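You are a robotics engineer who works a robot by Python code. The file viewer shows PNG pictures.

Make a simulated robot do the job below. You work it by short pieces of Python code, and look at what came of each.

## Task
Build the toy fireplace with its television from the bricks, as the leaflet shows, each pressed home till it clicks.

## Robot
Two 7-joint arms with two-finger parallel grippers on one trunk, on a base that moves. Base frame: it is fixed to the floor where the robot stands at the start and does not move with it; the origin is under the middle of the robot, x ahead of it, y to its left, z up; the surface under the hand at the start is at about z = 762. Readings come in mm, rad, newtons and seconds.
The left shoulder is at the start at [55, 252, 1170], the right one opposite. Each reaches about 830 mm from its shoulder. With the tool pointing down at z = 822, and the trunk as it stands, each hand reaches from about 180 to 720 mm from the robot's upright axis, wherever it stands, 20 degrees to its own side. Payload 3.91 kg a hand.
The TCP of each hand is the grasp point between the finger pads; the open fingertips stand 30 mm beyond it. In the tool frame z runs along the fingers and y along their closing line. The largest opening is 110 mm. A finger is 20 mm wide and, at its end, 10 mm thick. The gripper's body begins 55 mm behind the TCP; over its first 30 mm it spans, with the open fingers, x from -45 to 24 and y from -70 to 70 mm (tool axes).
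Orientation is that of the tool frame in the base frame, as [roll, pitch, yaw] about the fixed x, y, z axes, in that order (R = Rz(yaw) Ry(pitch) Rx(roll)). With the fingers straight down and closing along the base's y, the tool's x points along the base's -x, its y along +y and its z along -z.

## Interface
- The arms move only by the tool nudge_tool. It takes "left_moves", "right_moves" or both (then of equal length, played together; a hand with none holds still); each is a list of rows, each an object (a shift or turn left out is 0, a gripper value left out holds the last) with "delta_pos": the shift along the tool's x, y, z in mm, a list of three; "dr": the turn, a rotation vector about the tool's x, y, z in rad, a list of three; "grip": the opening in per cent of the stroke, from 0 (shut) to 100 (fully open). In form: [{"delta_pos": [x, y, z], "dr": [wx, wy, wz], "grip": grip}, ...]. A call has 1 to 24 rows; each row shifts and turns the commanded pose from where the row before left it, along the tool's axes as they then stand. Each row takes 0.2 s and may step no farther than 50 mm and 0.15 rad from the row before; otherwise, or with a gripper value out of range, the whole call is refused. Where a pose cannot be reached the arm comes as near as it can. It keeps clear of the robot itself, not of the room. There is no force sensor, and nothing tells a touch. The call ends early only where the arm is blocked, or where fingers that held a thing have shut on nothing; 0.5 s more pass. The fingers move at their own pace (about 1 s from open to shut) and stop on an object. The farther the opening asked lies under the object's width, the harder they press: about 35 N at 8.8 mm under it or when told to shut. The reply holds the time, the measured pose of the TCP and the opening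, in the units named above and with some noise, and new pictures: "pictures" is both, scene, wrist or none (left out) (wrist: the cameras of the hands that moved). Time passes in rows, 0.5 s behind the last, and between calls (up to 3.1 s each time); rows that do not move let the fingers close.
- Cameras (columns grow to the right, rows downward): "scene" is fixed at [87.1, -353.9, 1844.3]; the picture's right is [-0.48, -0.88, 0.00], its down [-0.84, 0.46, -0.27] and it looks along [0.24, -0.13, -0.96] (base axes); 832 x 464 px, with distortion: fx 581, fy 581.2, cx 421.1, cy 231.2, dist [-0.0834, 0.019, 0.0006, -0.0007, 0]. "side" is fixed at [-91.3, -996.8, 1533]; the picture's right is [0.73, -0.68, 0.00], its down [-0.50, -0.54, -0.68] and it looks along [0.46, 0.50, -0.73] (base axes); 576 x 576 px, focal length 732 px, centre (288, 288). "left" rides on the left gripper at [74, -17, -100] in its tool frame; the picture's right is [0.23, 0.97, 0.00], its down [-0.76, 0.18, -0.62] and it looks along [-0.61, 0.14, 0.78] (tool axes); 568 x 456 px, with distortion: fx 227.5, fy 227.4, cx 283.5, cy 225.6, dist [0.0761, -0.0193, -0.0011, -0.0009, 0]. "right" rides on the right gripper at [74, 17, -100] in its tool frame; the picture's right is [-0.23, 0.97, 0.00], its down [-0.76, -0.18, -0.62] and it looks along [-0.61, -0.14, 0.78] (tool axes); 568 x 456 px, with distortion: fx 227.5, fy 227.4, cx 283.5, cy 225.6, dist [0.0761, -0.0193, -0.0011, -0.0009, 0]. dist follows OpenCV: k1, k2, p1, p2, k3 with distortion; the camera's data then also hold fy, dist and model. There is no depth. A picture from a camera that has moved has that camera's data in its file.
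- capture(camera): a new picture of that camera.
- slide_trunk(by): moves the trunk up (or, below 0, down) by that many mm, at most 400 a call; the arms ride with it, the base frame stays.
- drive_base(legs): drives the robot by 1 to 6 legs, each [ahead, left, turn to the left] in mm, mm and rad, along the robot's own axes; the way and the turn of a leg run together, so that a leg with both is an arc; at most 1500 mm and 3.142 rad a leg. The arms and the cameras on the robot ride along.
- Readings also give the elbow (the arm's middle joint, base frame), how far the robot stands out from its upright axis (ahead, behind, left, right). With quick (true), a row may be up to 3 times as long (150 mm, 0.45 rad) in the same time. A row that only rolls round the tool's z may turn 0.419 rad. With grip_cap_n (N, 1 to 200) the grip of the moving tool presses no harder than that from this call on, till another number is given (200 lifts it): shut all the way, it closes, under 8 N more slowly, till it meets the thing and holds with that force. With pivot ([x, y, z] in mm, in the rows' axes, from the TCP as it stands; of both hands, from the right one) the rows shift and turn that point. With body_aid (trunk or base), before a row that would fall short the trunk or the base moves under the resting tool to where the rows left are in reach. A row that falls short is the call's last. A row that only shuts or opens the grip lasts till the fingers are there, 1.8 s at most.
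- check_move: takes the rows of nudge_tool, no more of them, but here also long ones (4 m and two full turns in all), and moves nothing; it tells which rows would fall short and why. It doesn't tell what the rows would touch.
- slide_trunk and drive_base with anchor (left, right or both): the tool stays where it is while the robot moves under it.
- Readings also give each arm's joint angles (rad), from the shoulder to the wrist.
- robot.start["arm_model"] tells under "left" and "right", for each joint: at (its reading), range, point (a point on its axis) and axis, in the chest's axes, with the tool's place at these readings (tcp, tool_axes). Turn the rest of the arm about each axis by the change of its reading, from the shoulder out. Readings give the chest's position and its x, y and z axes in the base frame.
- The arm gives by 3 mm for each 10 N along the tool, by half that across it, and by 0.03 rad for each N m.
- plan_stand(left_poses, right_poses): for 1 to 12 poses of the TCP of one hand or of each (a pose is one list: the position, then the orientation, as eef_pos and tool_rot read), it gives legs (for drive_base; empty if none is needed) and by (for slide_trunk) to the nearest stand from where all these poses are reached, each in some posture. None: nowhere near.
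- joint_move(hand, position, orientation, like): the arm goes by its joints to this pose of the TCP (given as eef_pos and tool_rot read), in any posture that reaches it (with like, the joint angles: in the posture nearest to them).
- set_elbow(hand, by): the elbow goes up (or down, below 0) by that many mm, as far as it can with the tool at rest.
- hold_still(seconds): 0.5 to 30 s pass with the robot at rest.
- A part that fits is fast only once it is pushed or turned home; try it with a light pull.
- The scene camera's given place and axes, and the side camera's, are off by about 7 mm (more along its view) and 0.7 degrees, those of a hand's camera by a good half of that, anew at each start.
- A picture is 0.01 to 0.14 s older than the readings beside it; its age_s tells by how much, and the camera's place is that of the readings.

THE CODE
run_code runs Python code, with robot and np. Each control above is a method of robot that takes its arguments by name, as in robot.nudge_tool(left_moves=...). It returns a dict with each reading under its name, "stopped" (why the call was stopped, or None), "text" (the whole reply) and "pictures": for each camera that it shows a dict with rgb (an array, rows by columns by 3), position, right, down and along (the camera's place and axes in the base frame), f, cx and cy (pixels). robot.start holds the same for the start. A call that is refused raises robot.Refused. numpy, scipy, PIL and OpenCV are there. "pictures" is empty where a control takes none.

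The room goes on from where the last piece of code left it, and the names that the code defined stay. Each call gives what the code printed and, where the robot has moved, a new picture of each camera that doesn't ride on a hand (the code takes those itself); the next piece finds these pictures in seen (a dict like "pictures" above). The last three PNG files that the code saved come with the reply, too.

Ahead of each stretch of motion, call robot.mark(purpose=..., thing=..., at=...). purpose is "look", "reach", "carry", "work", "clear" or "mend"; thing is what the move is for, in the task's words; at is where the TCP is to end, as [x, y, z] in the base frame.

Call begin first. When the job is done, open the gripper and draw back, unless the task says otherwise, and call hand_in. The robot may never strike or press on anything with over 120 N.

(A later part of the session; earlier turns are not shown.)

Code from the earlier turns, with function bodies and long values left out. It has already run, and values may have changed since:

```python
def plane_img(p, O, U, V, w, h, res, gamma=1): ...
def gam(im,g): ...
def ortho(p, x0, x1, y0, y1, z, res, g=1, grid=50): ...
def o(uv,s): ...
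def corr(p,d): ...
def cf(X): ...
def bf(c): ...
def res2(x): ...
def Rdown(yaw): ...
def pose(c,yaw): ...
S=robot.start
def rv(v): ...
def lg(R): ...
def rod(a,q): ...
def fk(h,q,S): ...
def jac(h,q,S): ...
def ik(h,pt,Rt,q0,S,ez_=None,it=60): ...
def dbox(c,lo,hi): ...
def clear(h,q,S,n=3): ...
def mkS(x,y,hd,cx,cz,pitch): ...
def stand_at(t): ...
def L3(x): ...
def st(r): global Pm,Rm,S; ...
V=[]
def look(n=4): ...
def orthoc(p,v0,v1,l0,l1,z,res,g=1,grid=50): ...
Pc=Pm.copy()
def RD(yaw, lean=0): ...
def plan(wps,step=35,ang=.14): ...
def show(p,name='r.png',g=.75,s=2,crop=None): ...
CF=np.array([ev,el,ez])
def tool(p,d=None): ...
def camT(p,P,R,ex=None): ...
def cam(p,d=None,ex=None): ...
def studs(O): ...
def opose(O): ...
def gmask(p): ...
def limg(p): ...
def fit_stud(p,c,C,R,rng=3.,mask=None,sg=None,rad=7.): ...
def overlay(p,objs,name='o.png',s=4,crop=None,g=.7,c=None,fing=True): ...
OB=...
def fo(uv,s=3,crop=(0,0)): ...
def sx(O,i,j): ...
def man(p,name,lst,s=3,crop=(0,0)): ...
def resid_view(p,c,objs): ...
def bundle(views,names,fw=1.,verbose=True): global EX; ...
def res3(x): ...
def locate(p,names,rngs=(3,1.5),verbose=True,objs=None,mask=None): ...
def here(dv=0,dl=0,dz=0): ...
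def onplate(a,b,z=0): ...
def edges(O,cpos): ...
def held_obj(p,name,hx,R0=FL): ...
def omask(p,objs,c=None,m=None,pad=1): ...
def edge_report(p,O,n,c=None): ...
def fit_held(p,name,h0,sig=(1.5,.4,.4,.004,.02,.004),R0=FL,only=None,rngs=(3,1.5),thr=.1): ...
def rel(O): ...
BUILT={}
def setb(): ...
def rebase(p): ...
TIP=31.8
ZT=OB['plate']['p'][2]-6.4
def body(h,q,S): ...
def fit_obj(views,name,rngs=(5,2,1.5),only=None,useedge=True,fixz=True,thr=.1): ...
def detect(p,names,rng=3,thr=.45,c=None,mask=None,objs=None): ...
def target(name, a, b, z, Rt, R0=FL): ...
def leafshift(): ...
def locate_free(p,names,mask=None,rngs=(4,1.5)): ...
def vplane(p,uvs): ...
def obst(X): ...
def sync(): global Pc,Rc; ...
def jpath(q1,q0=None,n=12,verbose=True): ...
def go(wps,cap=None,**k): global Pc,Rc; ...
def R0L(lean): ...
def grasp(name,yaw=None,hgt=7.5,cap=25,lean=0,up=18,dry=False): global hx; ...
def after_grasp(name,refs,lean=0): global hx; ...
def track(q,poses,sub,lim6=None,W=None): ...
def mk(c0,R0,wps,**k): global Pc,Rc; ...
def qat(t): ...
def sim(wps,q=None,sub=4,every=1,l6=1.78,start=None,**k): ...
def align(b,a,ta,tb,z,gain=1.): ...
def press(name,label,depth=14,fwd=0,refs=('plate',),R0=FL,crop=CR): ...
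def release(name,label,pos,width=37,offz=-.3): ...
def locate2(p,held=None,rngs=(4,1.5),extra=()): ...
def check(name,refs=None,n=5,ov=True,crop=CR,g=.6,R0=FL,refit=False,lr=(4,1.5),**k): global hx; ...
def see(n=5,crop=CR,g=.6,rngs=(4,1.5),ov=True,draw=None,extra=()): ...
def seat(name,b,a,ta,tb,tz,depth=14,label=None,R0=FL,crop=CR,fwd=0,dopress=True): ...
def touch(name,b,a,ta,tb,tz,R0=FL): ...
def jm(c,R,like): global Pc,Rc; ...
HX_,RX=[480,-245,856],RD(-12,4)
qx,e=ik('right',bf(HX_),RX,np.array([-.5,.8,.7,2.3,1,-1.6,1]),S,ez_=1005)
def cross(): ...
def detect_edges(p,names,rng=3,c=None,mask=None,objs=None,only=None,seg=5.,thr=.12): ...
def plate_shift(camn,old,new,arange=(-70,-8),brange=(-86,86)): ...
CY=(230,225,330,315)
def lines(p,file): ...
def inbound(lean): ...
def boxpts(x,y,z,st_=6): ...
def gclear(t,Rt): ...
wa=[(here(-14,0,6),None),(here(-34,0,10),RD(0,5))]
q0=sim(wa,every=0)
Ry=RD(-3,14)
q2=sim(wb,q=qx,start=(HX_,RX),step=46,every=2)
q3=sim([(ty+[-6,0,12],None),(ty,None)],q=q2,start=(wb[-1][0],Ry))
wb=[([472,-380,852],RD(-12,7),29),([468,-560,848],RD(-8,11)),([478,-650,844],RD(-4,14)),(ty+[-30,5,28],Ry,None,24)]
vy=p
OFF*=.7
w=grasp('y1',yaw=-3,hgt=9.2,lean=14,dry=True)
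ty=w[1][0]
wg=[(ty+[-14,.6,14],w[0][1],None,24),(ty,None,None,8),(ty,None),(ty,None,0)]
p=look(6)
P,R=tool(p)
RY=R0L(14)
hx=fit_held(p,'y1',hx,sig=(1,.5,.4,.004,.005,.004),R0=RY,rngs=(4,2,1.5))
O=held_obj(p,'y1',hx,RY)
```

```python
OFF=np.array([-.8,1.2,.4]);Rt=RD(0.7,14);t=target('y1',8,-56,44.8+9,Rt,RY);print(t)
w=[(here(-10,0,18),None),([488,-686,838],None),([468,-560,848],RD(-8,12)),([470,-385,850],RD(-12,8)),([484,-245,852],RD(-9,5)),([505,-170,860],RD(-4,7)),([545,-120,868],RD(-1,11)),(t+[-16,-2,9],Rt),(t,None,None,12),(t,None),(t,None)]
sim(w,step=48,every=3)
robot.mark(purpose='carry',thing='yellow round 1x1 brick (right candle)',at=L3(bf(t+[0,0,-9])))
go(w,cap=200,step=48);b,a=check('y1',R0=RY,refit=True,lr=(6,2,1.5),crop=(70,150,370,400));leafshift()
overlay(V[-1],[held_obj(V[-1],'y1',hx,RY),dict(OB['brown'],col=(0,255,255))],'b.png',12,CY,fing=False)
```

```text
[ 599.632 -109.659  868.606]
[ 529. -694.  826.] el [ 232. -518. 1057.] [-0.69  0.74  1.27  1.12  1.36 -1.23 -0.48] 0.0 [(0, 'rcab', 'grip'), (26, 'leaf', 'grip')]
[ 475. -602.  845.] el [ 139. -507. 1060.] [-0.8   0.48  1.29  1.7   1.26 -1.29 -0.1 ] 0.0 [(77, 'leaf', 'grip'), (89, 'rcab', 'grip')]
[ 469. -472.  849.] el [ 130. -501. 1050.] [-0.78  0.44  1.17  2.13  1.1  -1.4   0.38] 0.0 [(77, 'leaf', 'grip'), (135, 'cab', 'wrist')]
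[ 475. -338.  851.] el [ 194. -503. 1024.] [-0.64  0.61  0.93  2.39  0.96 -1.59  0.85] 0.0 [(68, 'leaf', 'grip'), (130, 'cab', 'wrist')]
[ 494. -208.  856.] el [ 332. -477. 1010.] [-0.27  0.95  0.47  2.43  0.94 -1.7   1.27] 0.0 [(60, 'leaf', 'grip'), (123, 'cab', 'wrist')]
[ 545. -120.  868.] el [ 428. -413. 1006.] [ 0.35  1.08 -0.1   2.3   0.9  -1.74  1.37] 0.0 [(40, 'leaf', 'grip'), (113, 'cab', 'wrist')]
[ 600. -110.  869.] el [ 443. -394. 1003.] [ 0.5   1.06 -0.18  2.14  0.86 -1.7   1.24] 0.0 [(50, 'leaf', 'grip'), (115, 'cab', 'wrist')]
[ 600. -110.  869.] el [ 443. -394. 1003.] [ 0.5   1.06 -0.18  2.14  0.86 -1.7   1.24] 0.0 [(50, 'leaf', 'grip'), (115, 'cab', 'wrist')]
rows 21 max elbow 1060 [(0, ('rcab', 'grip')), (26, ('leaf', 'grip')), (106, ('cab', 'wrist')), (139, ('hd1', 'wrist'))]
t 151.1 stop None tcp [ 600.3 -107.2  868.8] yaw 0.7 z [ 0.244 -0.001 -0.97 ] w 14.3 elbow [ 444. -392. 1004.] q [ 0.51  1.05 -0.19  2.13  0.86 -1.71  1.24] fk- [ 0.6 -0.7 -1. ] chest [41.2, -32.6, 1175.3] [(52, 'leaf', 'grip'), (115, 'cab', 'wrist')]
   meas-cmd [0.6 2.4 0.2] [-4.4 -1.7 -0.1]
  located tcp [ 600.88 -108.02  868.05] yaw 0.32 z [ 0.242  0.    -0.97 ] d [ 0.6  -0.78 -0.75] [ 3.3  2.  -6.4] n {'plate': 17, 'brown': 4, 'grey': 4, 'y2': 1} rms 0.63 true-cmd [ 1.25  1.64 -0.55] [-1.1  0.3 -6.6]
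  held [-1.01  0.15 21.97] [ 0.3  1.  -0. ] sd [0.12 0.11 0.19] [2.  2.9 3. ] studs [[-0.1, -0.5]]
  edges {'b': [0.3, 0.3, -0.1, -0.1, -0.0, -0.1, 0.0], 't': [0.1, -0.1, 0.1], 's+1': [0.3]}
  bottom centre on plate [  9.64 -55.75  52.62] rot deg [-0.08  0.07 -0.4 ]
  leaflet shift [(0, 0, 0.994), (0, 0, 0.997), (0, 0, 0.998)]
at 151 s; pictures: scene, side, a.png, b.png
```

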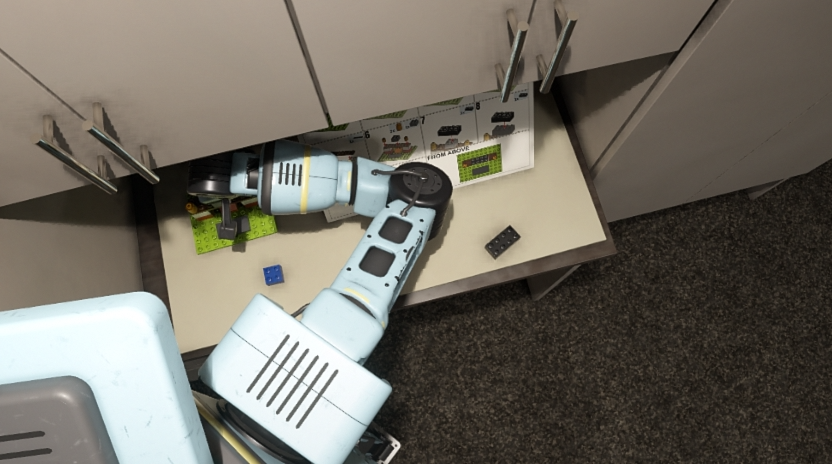

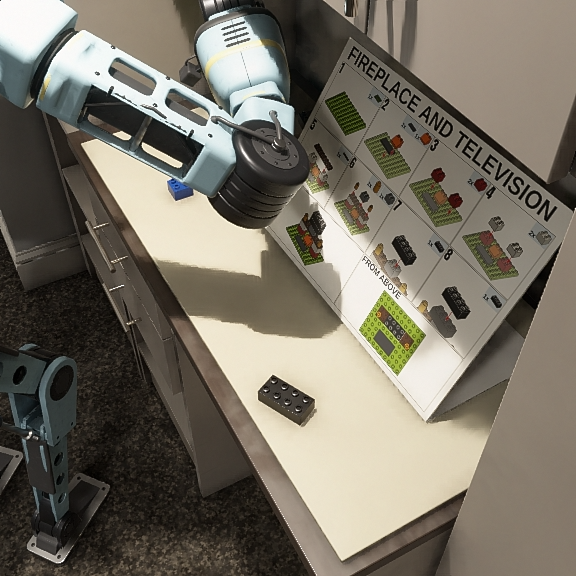

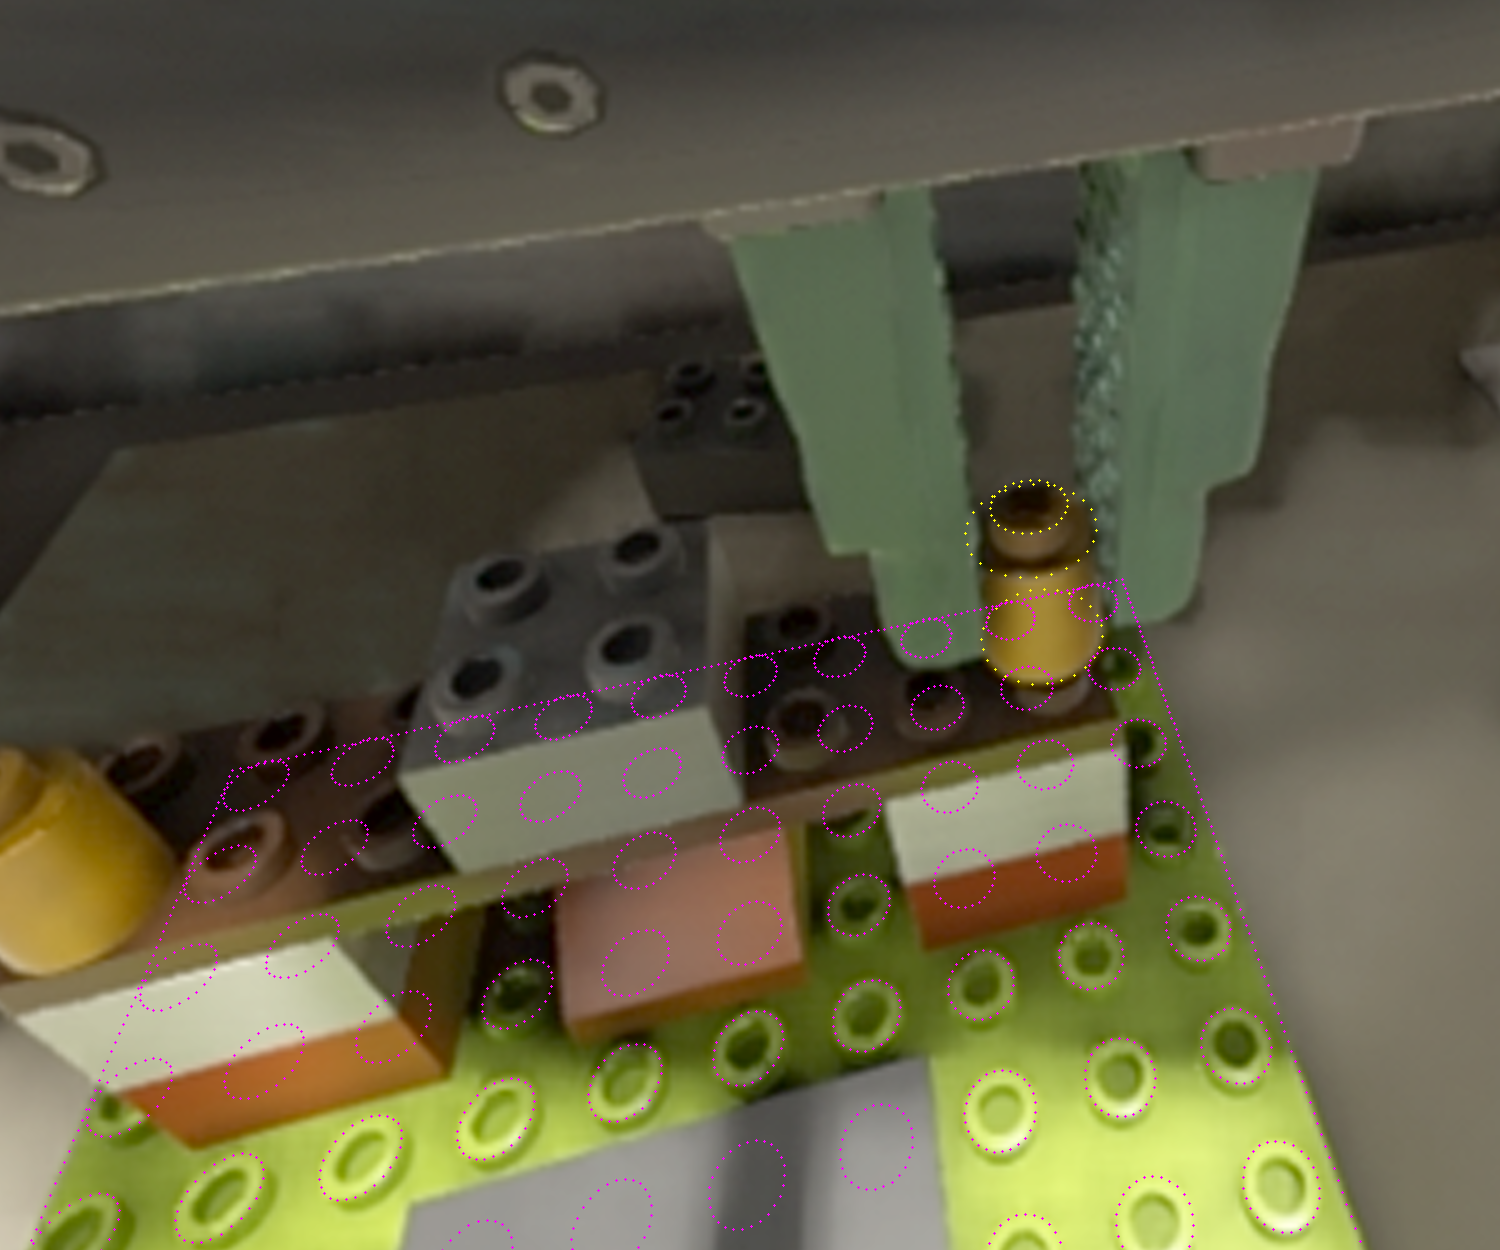

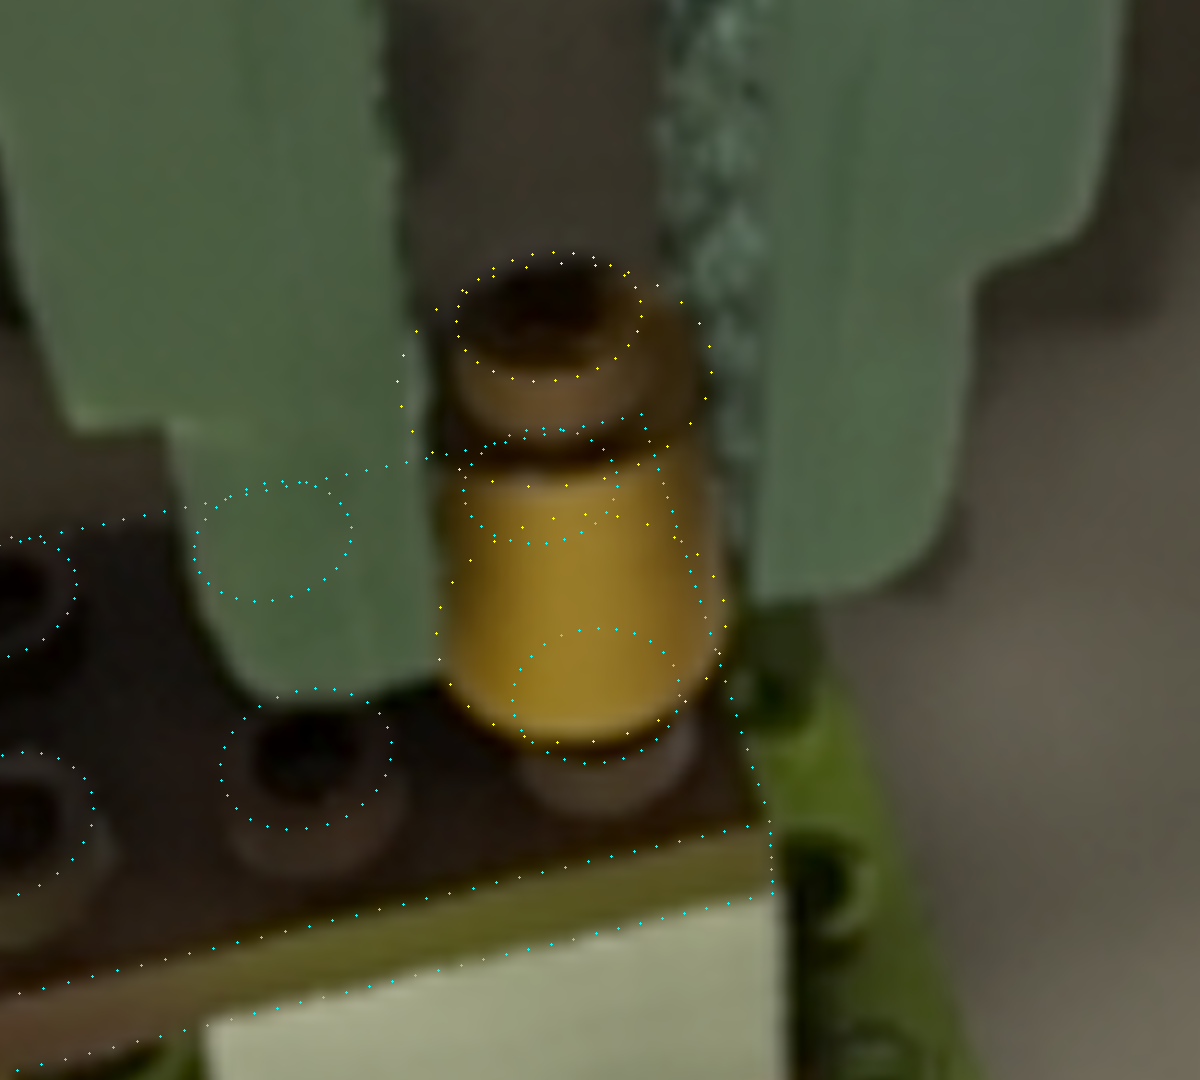

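```python
hx[0]=-1.1;b,a=rel(held_obj(V[-1],'y1',hx,RY))
go([align(b,a*0,8,-56,44.8+5.9,.9)]);b,a=check('y1',R0=RY,ov=False)
if max(abs(b[0]-8),abs(b[1]+56))<1.2: b,a=touch('y1',b,a*0,8,-56,44.8,RY)
overlay(V[-1],[held_obj(V[-1],'y1',hx,RY)],'b.png',12,CY,fing=False)
```

```text
bottom centre on plate [  9.73 -55.76  52.65] rot deg [-0.08  0.07 -0.4 ]
t 151.7 stop None tcp [ 599.1 -109.2  864.8] yaw 0.7 z [ 0.244 -0.003 -0.97 ] w 14.3 elbow [ 444. -394. 1003.] q [ 0.5   1.05 -0.19  2.14  0.85 -1.7   1.24] fk- [0.3 0.6 1. ] chest [41.1, -32.6, 1175.3] [(52, 'leaf', 'grip'), (117, 'cab', 'wrist')]
   meas-cmd [ 1.   0.7 -1.9] [-6.4 -1.7 -0.6]
  located tcp [ 599.15 -108.79  865.88] yaw 0.32 z [ 0.241 -0.    -0.971] d [0.06 0.38 1.08] [ 4.7  2.9 -6. ] n {'plate': 18, 'brown': 4, 'grey': 4, 'y2': 1} rms 0.64 true-cmd [ 1.07  1.11 -0.78] [-1.7  1.2 -6.6]
  bottom centre on plate [  7.96 -56.53  50.46] rot deg [-0.11  0.12 -0.4 ]
t 152.5 stop None tcp [ 598.4 -108.3  864.1] yaw 0.6 z [ 0.245  0.    -0.969] w 14.3 elbow [ 443. -393. 1001.] q [ 0.49  1.05 -0.18  2.14  0.84 -1.7   1.24] fk- [ 0.5 -0.4  0. ] chest [41.2, -32.5, 1175.4] [(52, 'leaf', 'grip'), (119, 'cab', 'wrist')]
   meas-cmd [0.3 1.2 0.6] [-2.5 -3.7 -1.6]
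  located tcp [ 598.32 -108.28  864.19] yaw 0.32 z [ 0.244  0.001 -0.97 ] d [-0.06  0.03  0.09] [ 2.1  1.6 -5. ] n {'plate': 18, 'brown': 4, 'grey': 4, 'y2': 1} rms 0.61 true-cmd [0.21 1.2  0.69] [-0.4 -2.1 -6.7]
  bottom centre on plate [  7.26 -55.96  48.8 ] rot deg [-0.04 -0.06 -0.41]
at 152 s; pictures: scene, side, b.png
```

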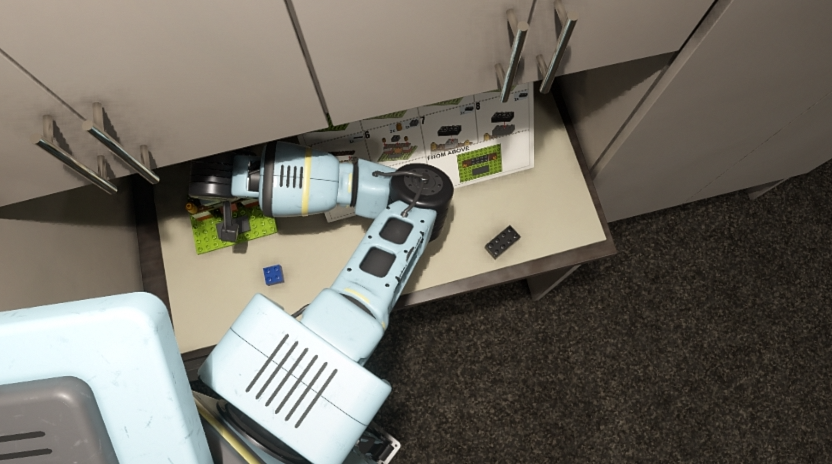

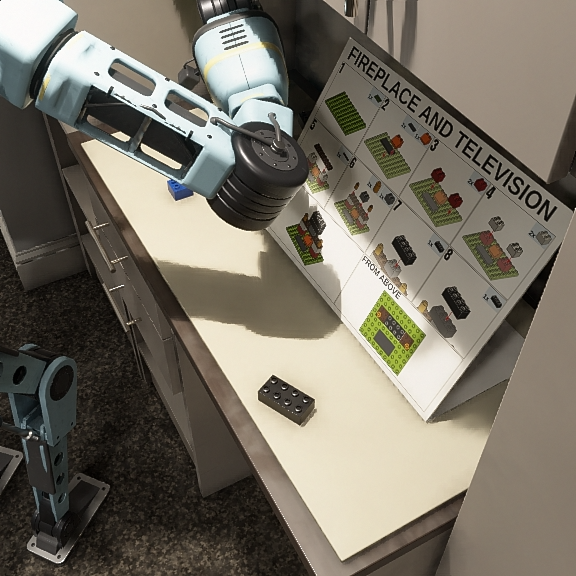

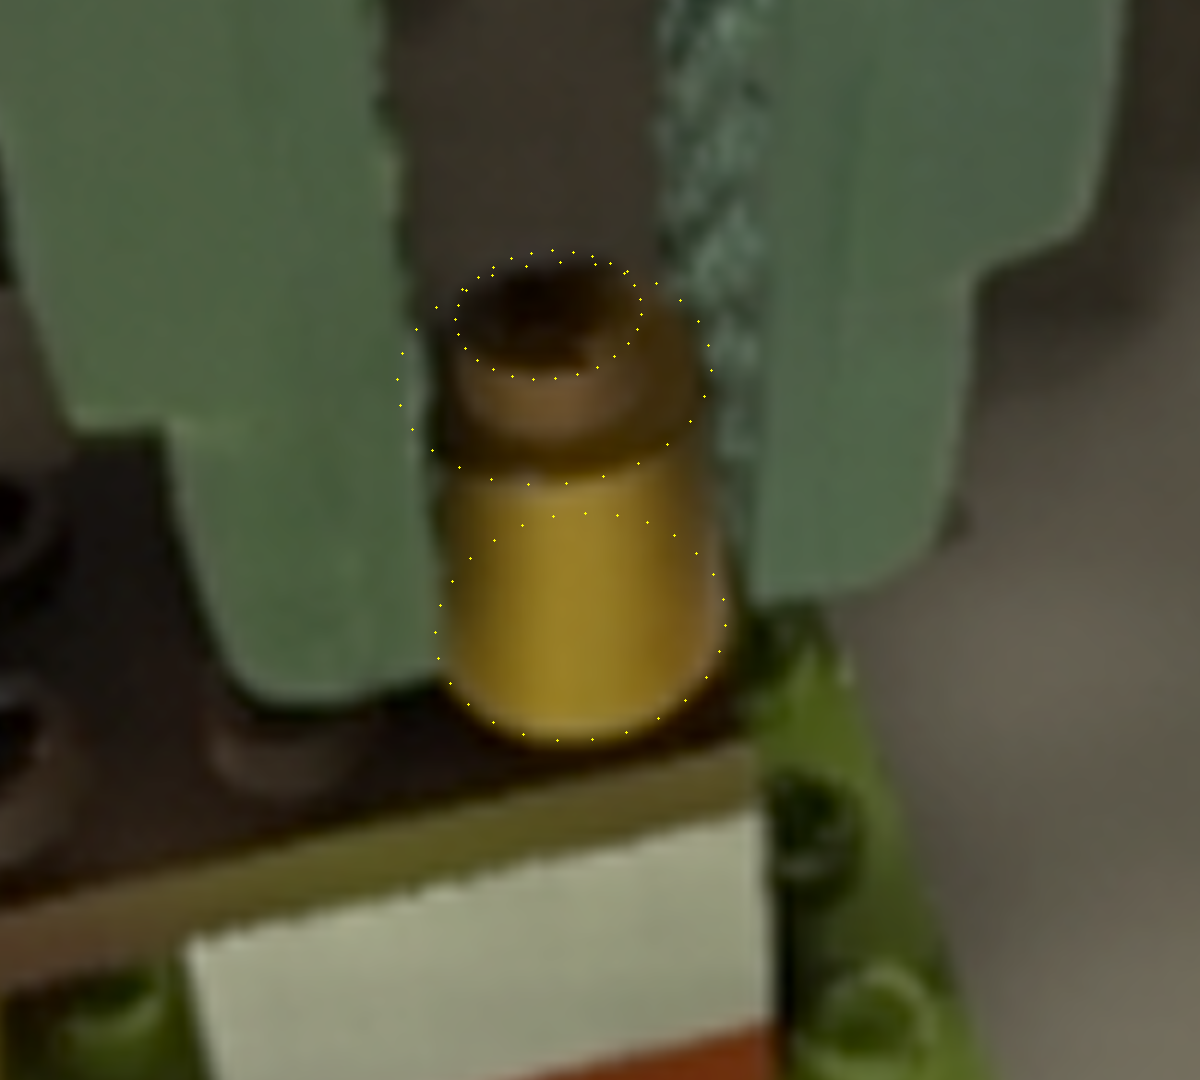

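```python
go([(here(.9,0,1.3),None),(here(1.0,0,-.4),None)]);b,a=check('y1',R0=RY,ov=False)
```

```text
t 153.2 stop None tcp [ 598.9 -108.4  863.3] yaw 0.6 z [ 0.245 -0.002 -0.969] w 14.3 elbow [ 443. -395. 1000.] q [ 0.5   1.05 -0.19  2.13  0.84 -1.7   1.24] fk- [-0.2 -0.2 -0.4] chest [41.2, -32.6, 1175.3] [(52, 'leaf', 'grip'), (120, 'cab', 'wrist')]
   meas-cmd [-0.2  1.1  0.2] [-4.4 -3.7 -2.1]
  located tcp [ 599.   -108.4   863.47] yaw 0.52 z [ 0.242  0.001 -0.97 ] d [ 0.09 -0.02  0.17] [ 3.5  3.2 -1. ] n {'plate': 17, 'brown': 4, 'grey': 4, 'y2': 1} rms 0.66 true-cmd [-0.1   1.08  0.37] [-0.9 -0.5 -3.1]
  bottom centre on plate [  7.88 -56.09  48.07] rot deg [-0.07  0.03 -0.2 ]
at 153 s; pictures: scene, side
```

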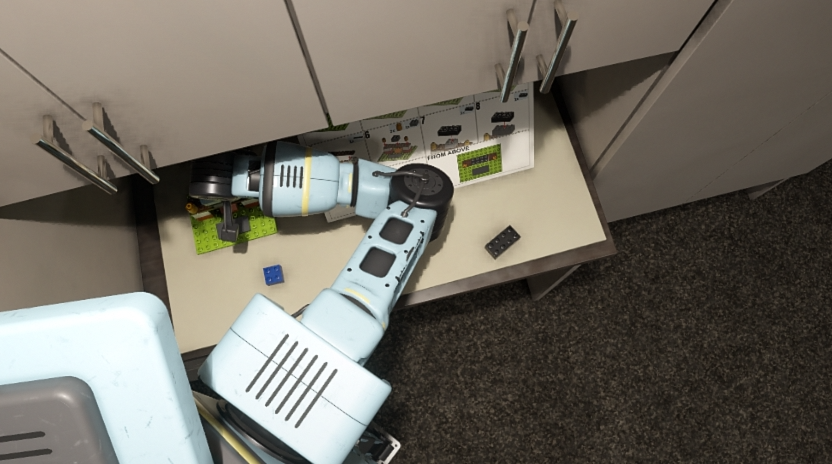

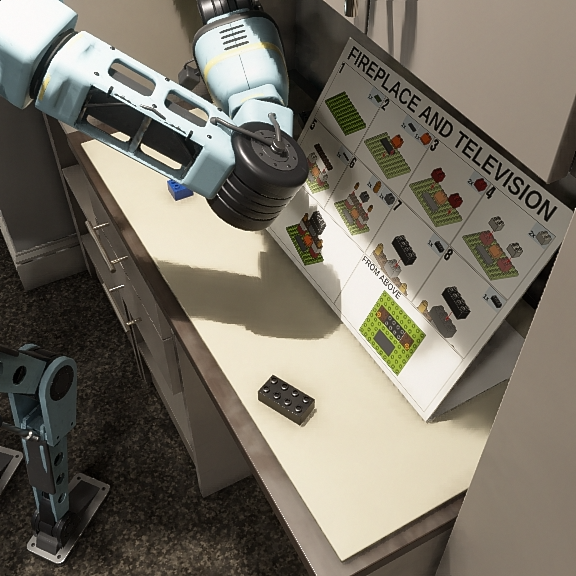

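```python
b,a=press('y1','yellow round 1x1 brick (right candle)',10.5,fwd=.9,R0=RY,crop=CY)
```

```text
t 154.0 stop None tcp [ 598.8 -109.5  860.2] yaw 0.7 z [ 0.247  0.003 -0.969] w 14.3 elbow [ 442. -394. 1004.] q [ 0.49  1.05 -0.19  2.13  0.84 -1.68  1.23] fk- [0.9 1.2 1.8] chest [40.0, -31.5, 1177.4] [(52, 'leaf', 'grip'), (121, 'cab', 'wrist')]
   meas-cmd [-1.2 -0.1  7.6] [-0.5 -5.7  0.9]
  located tcp [ 598.98 -108.52  859.94] yaw 0.58 z [ 0.245  0.005 -0.969] d [ 0.2   1.03 -0.26] [ 3.   2.2 -2.9] n {'plate': 18, 'brown': 4, 'grey': 4, 'y2': 1} rms 0.61 true-cmd [-1.03  0.96  7.34] [ 2.4 -3.5 -2. ]
  bottom centre on plate [  7.98 -56.06  44.56] rot deg [ 0.12 -0.14 -0.14]
  held [-1.16 -0.01 22.42] [-1.  -9.2 -0. ] sd [0.41 0.13 0.81] [ 7.7 10.6  3. ] studs [[-0.2, -0.6]]
  edges {'b': [0.3, 0.3, -0.2, -0.4, -0.2, -0.0, 0.1], 't': [-0.1, -0.2, 0.0], 's+1': [0.4]}
  bottom centre on plate [  8.34 -56.2   44.13] rot deg [ 0.19 -0.73 -0.12]
at 154 s; pictures: scene, side, a.png
```

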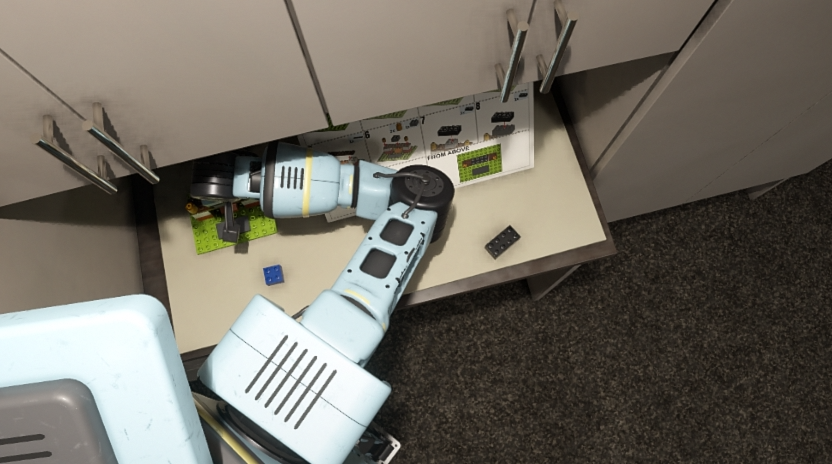

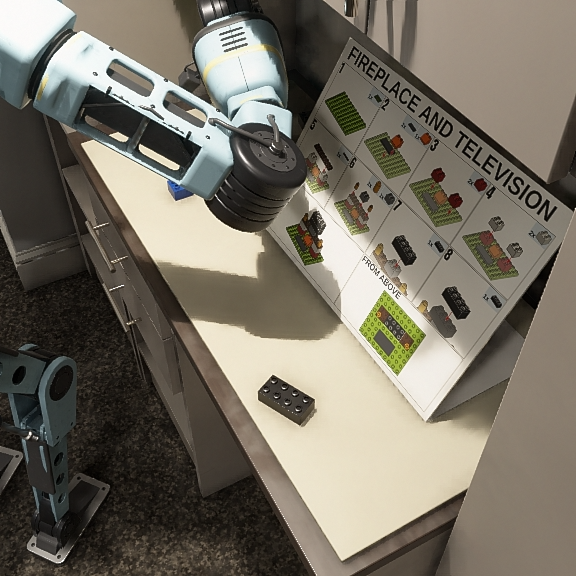

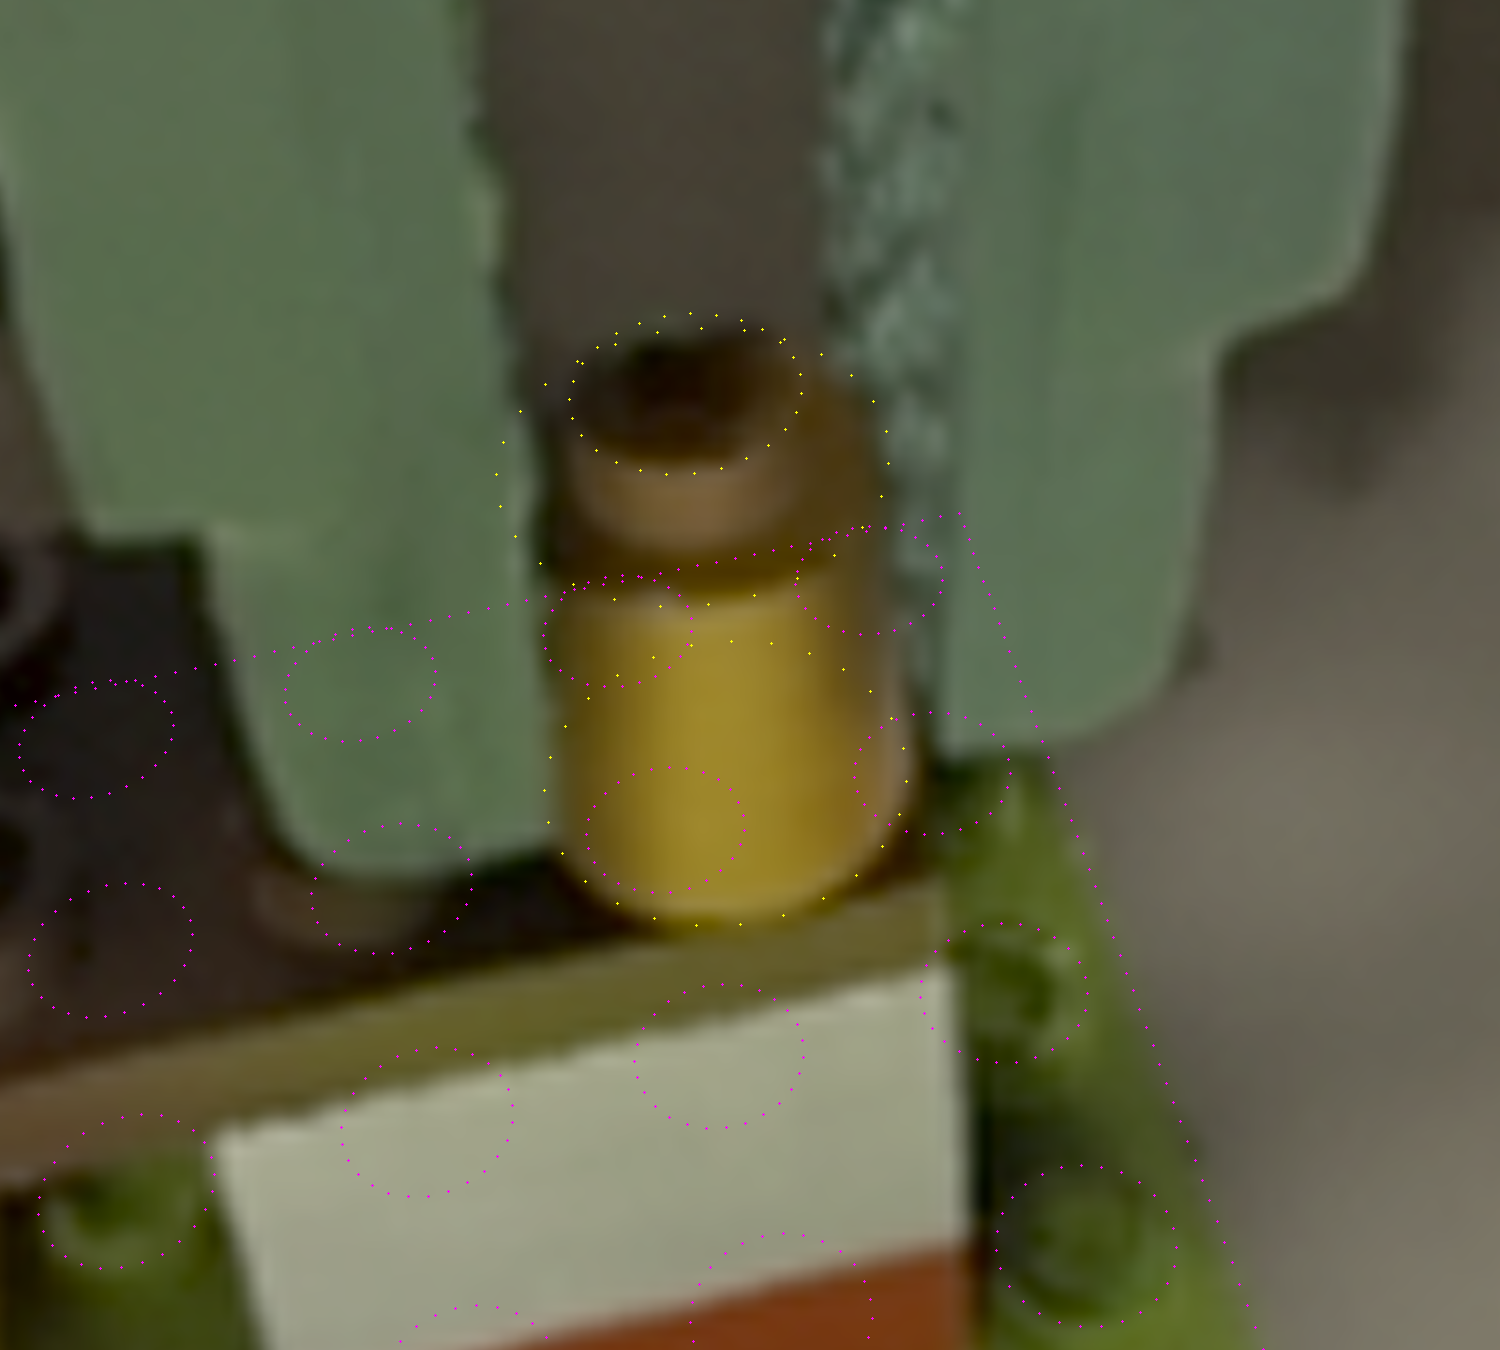

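```python
p=release('y1','yellow round 1x1 brick (right candle)',(8,-56,64.0),width=32,offz=0)
overlay(p,[dict(OB['y1'],col=(0,0,255)),OB['blk2']],'a.png',5,(70,150,370,400),g=.6,fing=False)
CAMB=None
def tower_clear(t,Rt,w=80):
    Rr=CF@Rt;al=np.array([-.61,-.14,.78]);rt=np.array([-.23,.97,0]);dn=np.cross(al,rt)
    cb=boxpts((-18,18),(-18,18),(-30,3));cb=np.array([74,17,-100])+cb@np.array([rt,dn,al])
    parts={'cam':cb,'body':boxpts((-30,24),(-57,57),(-140,-55)),'fing':np.r_[boxpts((-10,10),(w/2,w/2+15),(-55,31.8),4),boxpts((-10,10),(-w/2-15,-w/2),(-55,31.8),4)]};out={}
    P,R=opose(OB['plate'])
    for k,X in parts.items():
        X=(t+X@Rr.T-P)@R;d=dbox(X,[-64,-80,-6],[64,80,4.5]).min()
        for n,(a_,b_,z_) in BUILT.items():
            ha,hb=np.array(OB[n]['n'])*8;d=min(d,dbox(X,[a_-ha,b_-hb,0],[a_+ha,b_+hb,z_+4.5]).min())
        out[k]=round(float(d))
    return out
OFF=np.zeros(3);yb=OB['blk2']['yaw'];qn=np.array(S['right_joint angles'])
for yaw,leans,w_ in((yb,(0,8,12,16,20,24),80),(yb+90,(-20,-12,0),46)):
  for lean in leans:
    w=grasp('blk2',yaw=yaw,hgt=7,lean=lean,dry=True);t,Rt=w[1][0],w[0][1]
    for E_ in(1000,1050,1100):
        qs_=np.array([1.1,1.,-.8,1.6,1.1,-1.5,1.2-yaw/57.3]);q,e=ik('right',bf(t),Rt,qs_,S,ez_=E_);print(round(yaw),lean,E_,q.round(2),round(e,1),clear('right',q,S,2),tower_clear(t,Rt,w_))
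```

```text
t 155.0 stop None tcp [ 600.2 -109.2  858.1] yaw 0.7 z [ 0.244  0.    -0.97 ] w 32.4 elbow [ 441. -392. 1000.] q [ 0.49  1.05 -0.19  2.12  0.84 -1.68  1.23] fk- [ 0.4 -0.4  0.4] chest [40.8, -32.0, 1176.2] [(51, 'leaf', 'grip'), (125, 'cab', 'wrist')]
   meas-cmd [ 0.2  0.3 -1.5] [-2.5 -1.7 -0.6]
  located tcp [ 601.22 -108.81  857.65] yaw 0.60 z [ 0.242  0.003 -0.97 ] d [ 0.98  0.39 -0.45] [ 3.3  1.  -1.1] n {'plate': 17, 'brown': 2, 'grey': 4, 'y2': 1, 'y1': 1} rms 0.64 true-cmd [ 1.21  0.66 -1.99] [ 0.8 -0.6 -1.7]
-13 0 1000 [ 1.06  0.86 -0.57  1.32  0.99 -1.62  1.08] 0.0 [(-21, 'leaf', 'fore'), (17, 'back', 'grip')] {'cam': 51, 'body': 68, 'fing': 38}
-13 0 1050 [ 1.28  0.99 -1.01  1.32  1.24 -1.43  1.17] 0.0 [(-21, 'leaf', 'fore'), (17, 'back', 'grip')] {'cam': 51, 'body': 68, 'fing': 38}
-13 0 1100 [ 1.62  1.05 -1.55  1.32  1.46 -1.24  1.21] 0.0 [(-14, 'leaf', 'fore'), (17, 'back', 'grip')] {'cam': 51, 'body': 68, 'fing': 38}
-13 8 1000 [ 1.01  0.9  -0.6   1.45  0.89 -1.55  1.18] 0.0 [(-12, 'leaf', 'fore'), (28, 'back', 'grip')] {'cam': 37, 'body': 56, 'fing': 38}
-13 8 1050 [ 1.25  1.03 -1.02  1.45  1.09 -1.39  1.29] 0.0 [(-13, 'leaf', 'fore'), (28, 'back', 'grip')] {'cam': 37, 'body': 56, 'fing': 38}
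-13 8 1100 [ 1.6   1.08 -1.55  1.45  1.28 -1.21  1.37] 0.0 [(-10, 'leaf', 'fore'), (28, 'back', 'grip')] {'cam': 37, 'body': 56, 'fing': 38}
-13 12 1000 [ 0.99  0.92 -0.62  1.51  0.83 -1.53  1.24] 0.0 [(-8, 'leaf', 'fore'), (34, 'back', 'grip')] {'cam': 29, 'body': 51, 'fing': 37}
-13 12 1050 [ 1.23  1.04 -1.04  1.51  1.02 -1.37  1.36] 0.0 [(-13, 'leaf', 'fore'), (34, 'back', 'grip')] {'cam': 29, 'body': 51, 'fing': 37}
-13 12 1100 [ 1.59  1.09 -1.56  1.51  1.18 -1.2   1.45] 0.0 [(-10, 'leaf', 'fore'), (34, 'back', 'grip')] {'cam': 29, 'body': 51, 'fing': 37}
-13 16 1000 [ 0.97  0.93 -0.64  1.56  0.77 -1.51  1.29] 0.0 [(-8, 'leaf', 'fore'), (40, 'back', 'grip')] {'cam': 21, 'body': 45, 'fing': 37}
-13 16 1050 [ 1.22  1.05 -1.06  1.56  0.94 -1.36  1.42] 0.0 [(-12, 'leaf', 'fore'), (40, 'back', 'grip')] {'cam': 21, 'body': 45, 'fing': 37}
-13 16 1100 [ 1.59  1.1  -1.57  1.56  1.09 -1.19  1.53] 0.0 [(-9, 'leaf', 'fore'), (40, 'back', 'grip')] {'cam': 21, 'body': 45, 'fing': 37}
-13 20 1000 [ 0.96  0.94 -0.67  1.61  0.7  -1.49  1.35] 0.0 [(-8, 'leaf', 'fore'), (46, 'back', 'grip')] {'cam': 12, 'body': 39, 'fing': 36}
-13 20 1050 [ 1.22  1.06 -1.08  1.61  0.86 -1.35  1.49] 0.0 [(-8, 'leaf', 'fore'), (46, 'back', 'grip')] {'cam': 12, 'body': 39, 'fing': 36}
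-13 20 1100 [ 1.59  1.1  -1.6   1.61  1.   -1.19  1.61] 0.0 [(-4, 'leaf', 'fore'), (40, 'cab', 'elbow')] {'cam': 12, 'body': 39, 'fing': 36}
-13 24 1000 [ 0.95  0.95 -0.7   1.65  0.63 -1.47  1.4 ] 0.0 [(-5, 'leaf', 'fore'), (52, 'back', 'grip')] {'cam': 4, 'body': 33, 'fing': 35}
-13 24 1050 [ 1.22  1.07 -1.11  1.65  0.78 -1.34  1.55] 0.0 [(-3, 'leaf', 'fore'), (52, 'back', 'grip')] {'cam': 4, 'body': 33, 'fing': 35}
-13 24 1100 [ 1.6   1.1  -1.63  1.65  0.9  -1.2   1.69] 0.0 [(0, 'leaf', 'fore'), (40, 'cab', 'elbow')] {'cam': 4, 'body': 33, 'fing': 35}
77 -20 1000 [ 1.24  0.66 -0.68  1.06  0.73 -1.88 -0.55] 0.0 [(-10, 'back', 'grip'), (21, 'leaf', 'fore')] {'cam': 91, 'body': 44, 'fing': 21}
77 -20 1050 [ 1.46  0.79 -1.19  1.06  1.12 -1.71 -0.41] 0.0 [(-10, 'back', 'grip'), (24, 'leaf', 'fore')] {'cam': 91, 'body': 44, 'fing': 21}
77 -20 1100 [ 1.73  0.81 -1.73  1.06  1.46 -1.51 -0.36] 0.0 [(-10, 'back', 'grip'), (34, 'leaf', 'fore')] {'cam': 91, 'body': 44, 'fing': 21}
77 -12 1000 [ 1.18  0.75 -0.65  1.18  0.84 -1.79 -0.51] 0.0 [(-7, 'back', 'grip'), (4, 'leaf', 'fore')] {'cam': 88, 'body': 42, 'fing': 21}
77 -12 1050 [ 1.4   0.88 -1.12  1.18  1.16 -1.61 -0.4 ] 0.0 [(-7, 'back', 'grip'), (3, 'leaf', 'fore')] {'cam': 88, 'body': 42, 'fing': 21}
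77 -12 1100 [ 1.69  0.91 -1.64  1.18  1.44 -1.42 -0.34] 0.0 [(-7, 'back', 'grip'), (9, 'leaf', 'fore')] {'cam': 88, 'body': 42, 'fing': 21}
77 0 1000 [ 1.06  0.86 -0.57  1.32  0.99 -1.62 -0.49] 0.0 [(-21, 'leaf', 'fore'), (-1, 'back', 'grip')] {'cam': 77, 'body': 38, 'fing': 21}
77 0 1050 [ 1.28  0.99 -1.01  1.32  1.24 -1.43 -0.4 ] 0.0 [(-21, 'leaf', 'fore'), (-1, 'back', 'grip')] {'cam': 77, 'body': 38, 'fing': 21}
77 0 1100 [ 1.62  1.05 -1.55  1.32  1.46 -1.24 -0.36] 0.0 [(-14, 'leaf', 'fore'), (-1, 'back', 'grip')] {'cam': 77, 'body': 38, 'fing': 21}
at 155 s; pictures: scene, side, a.png
```

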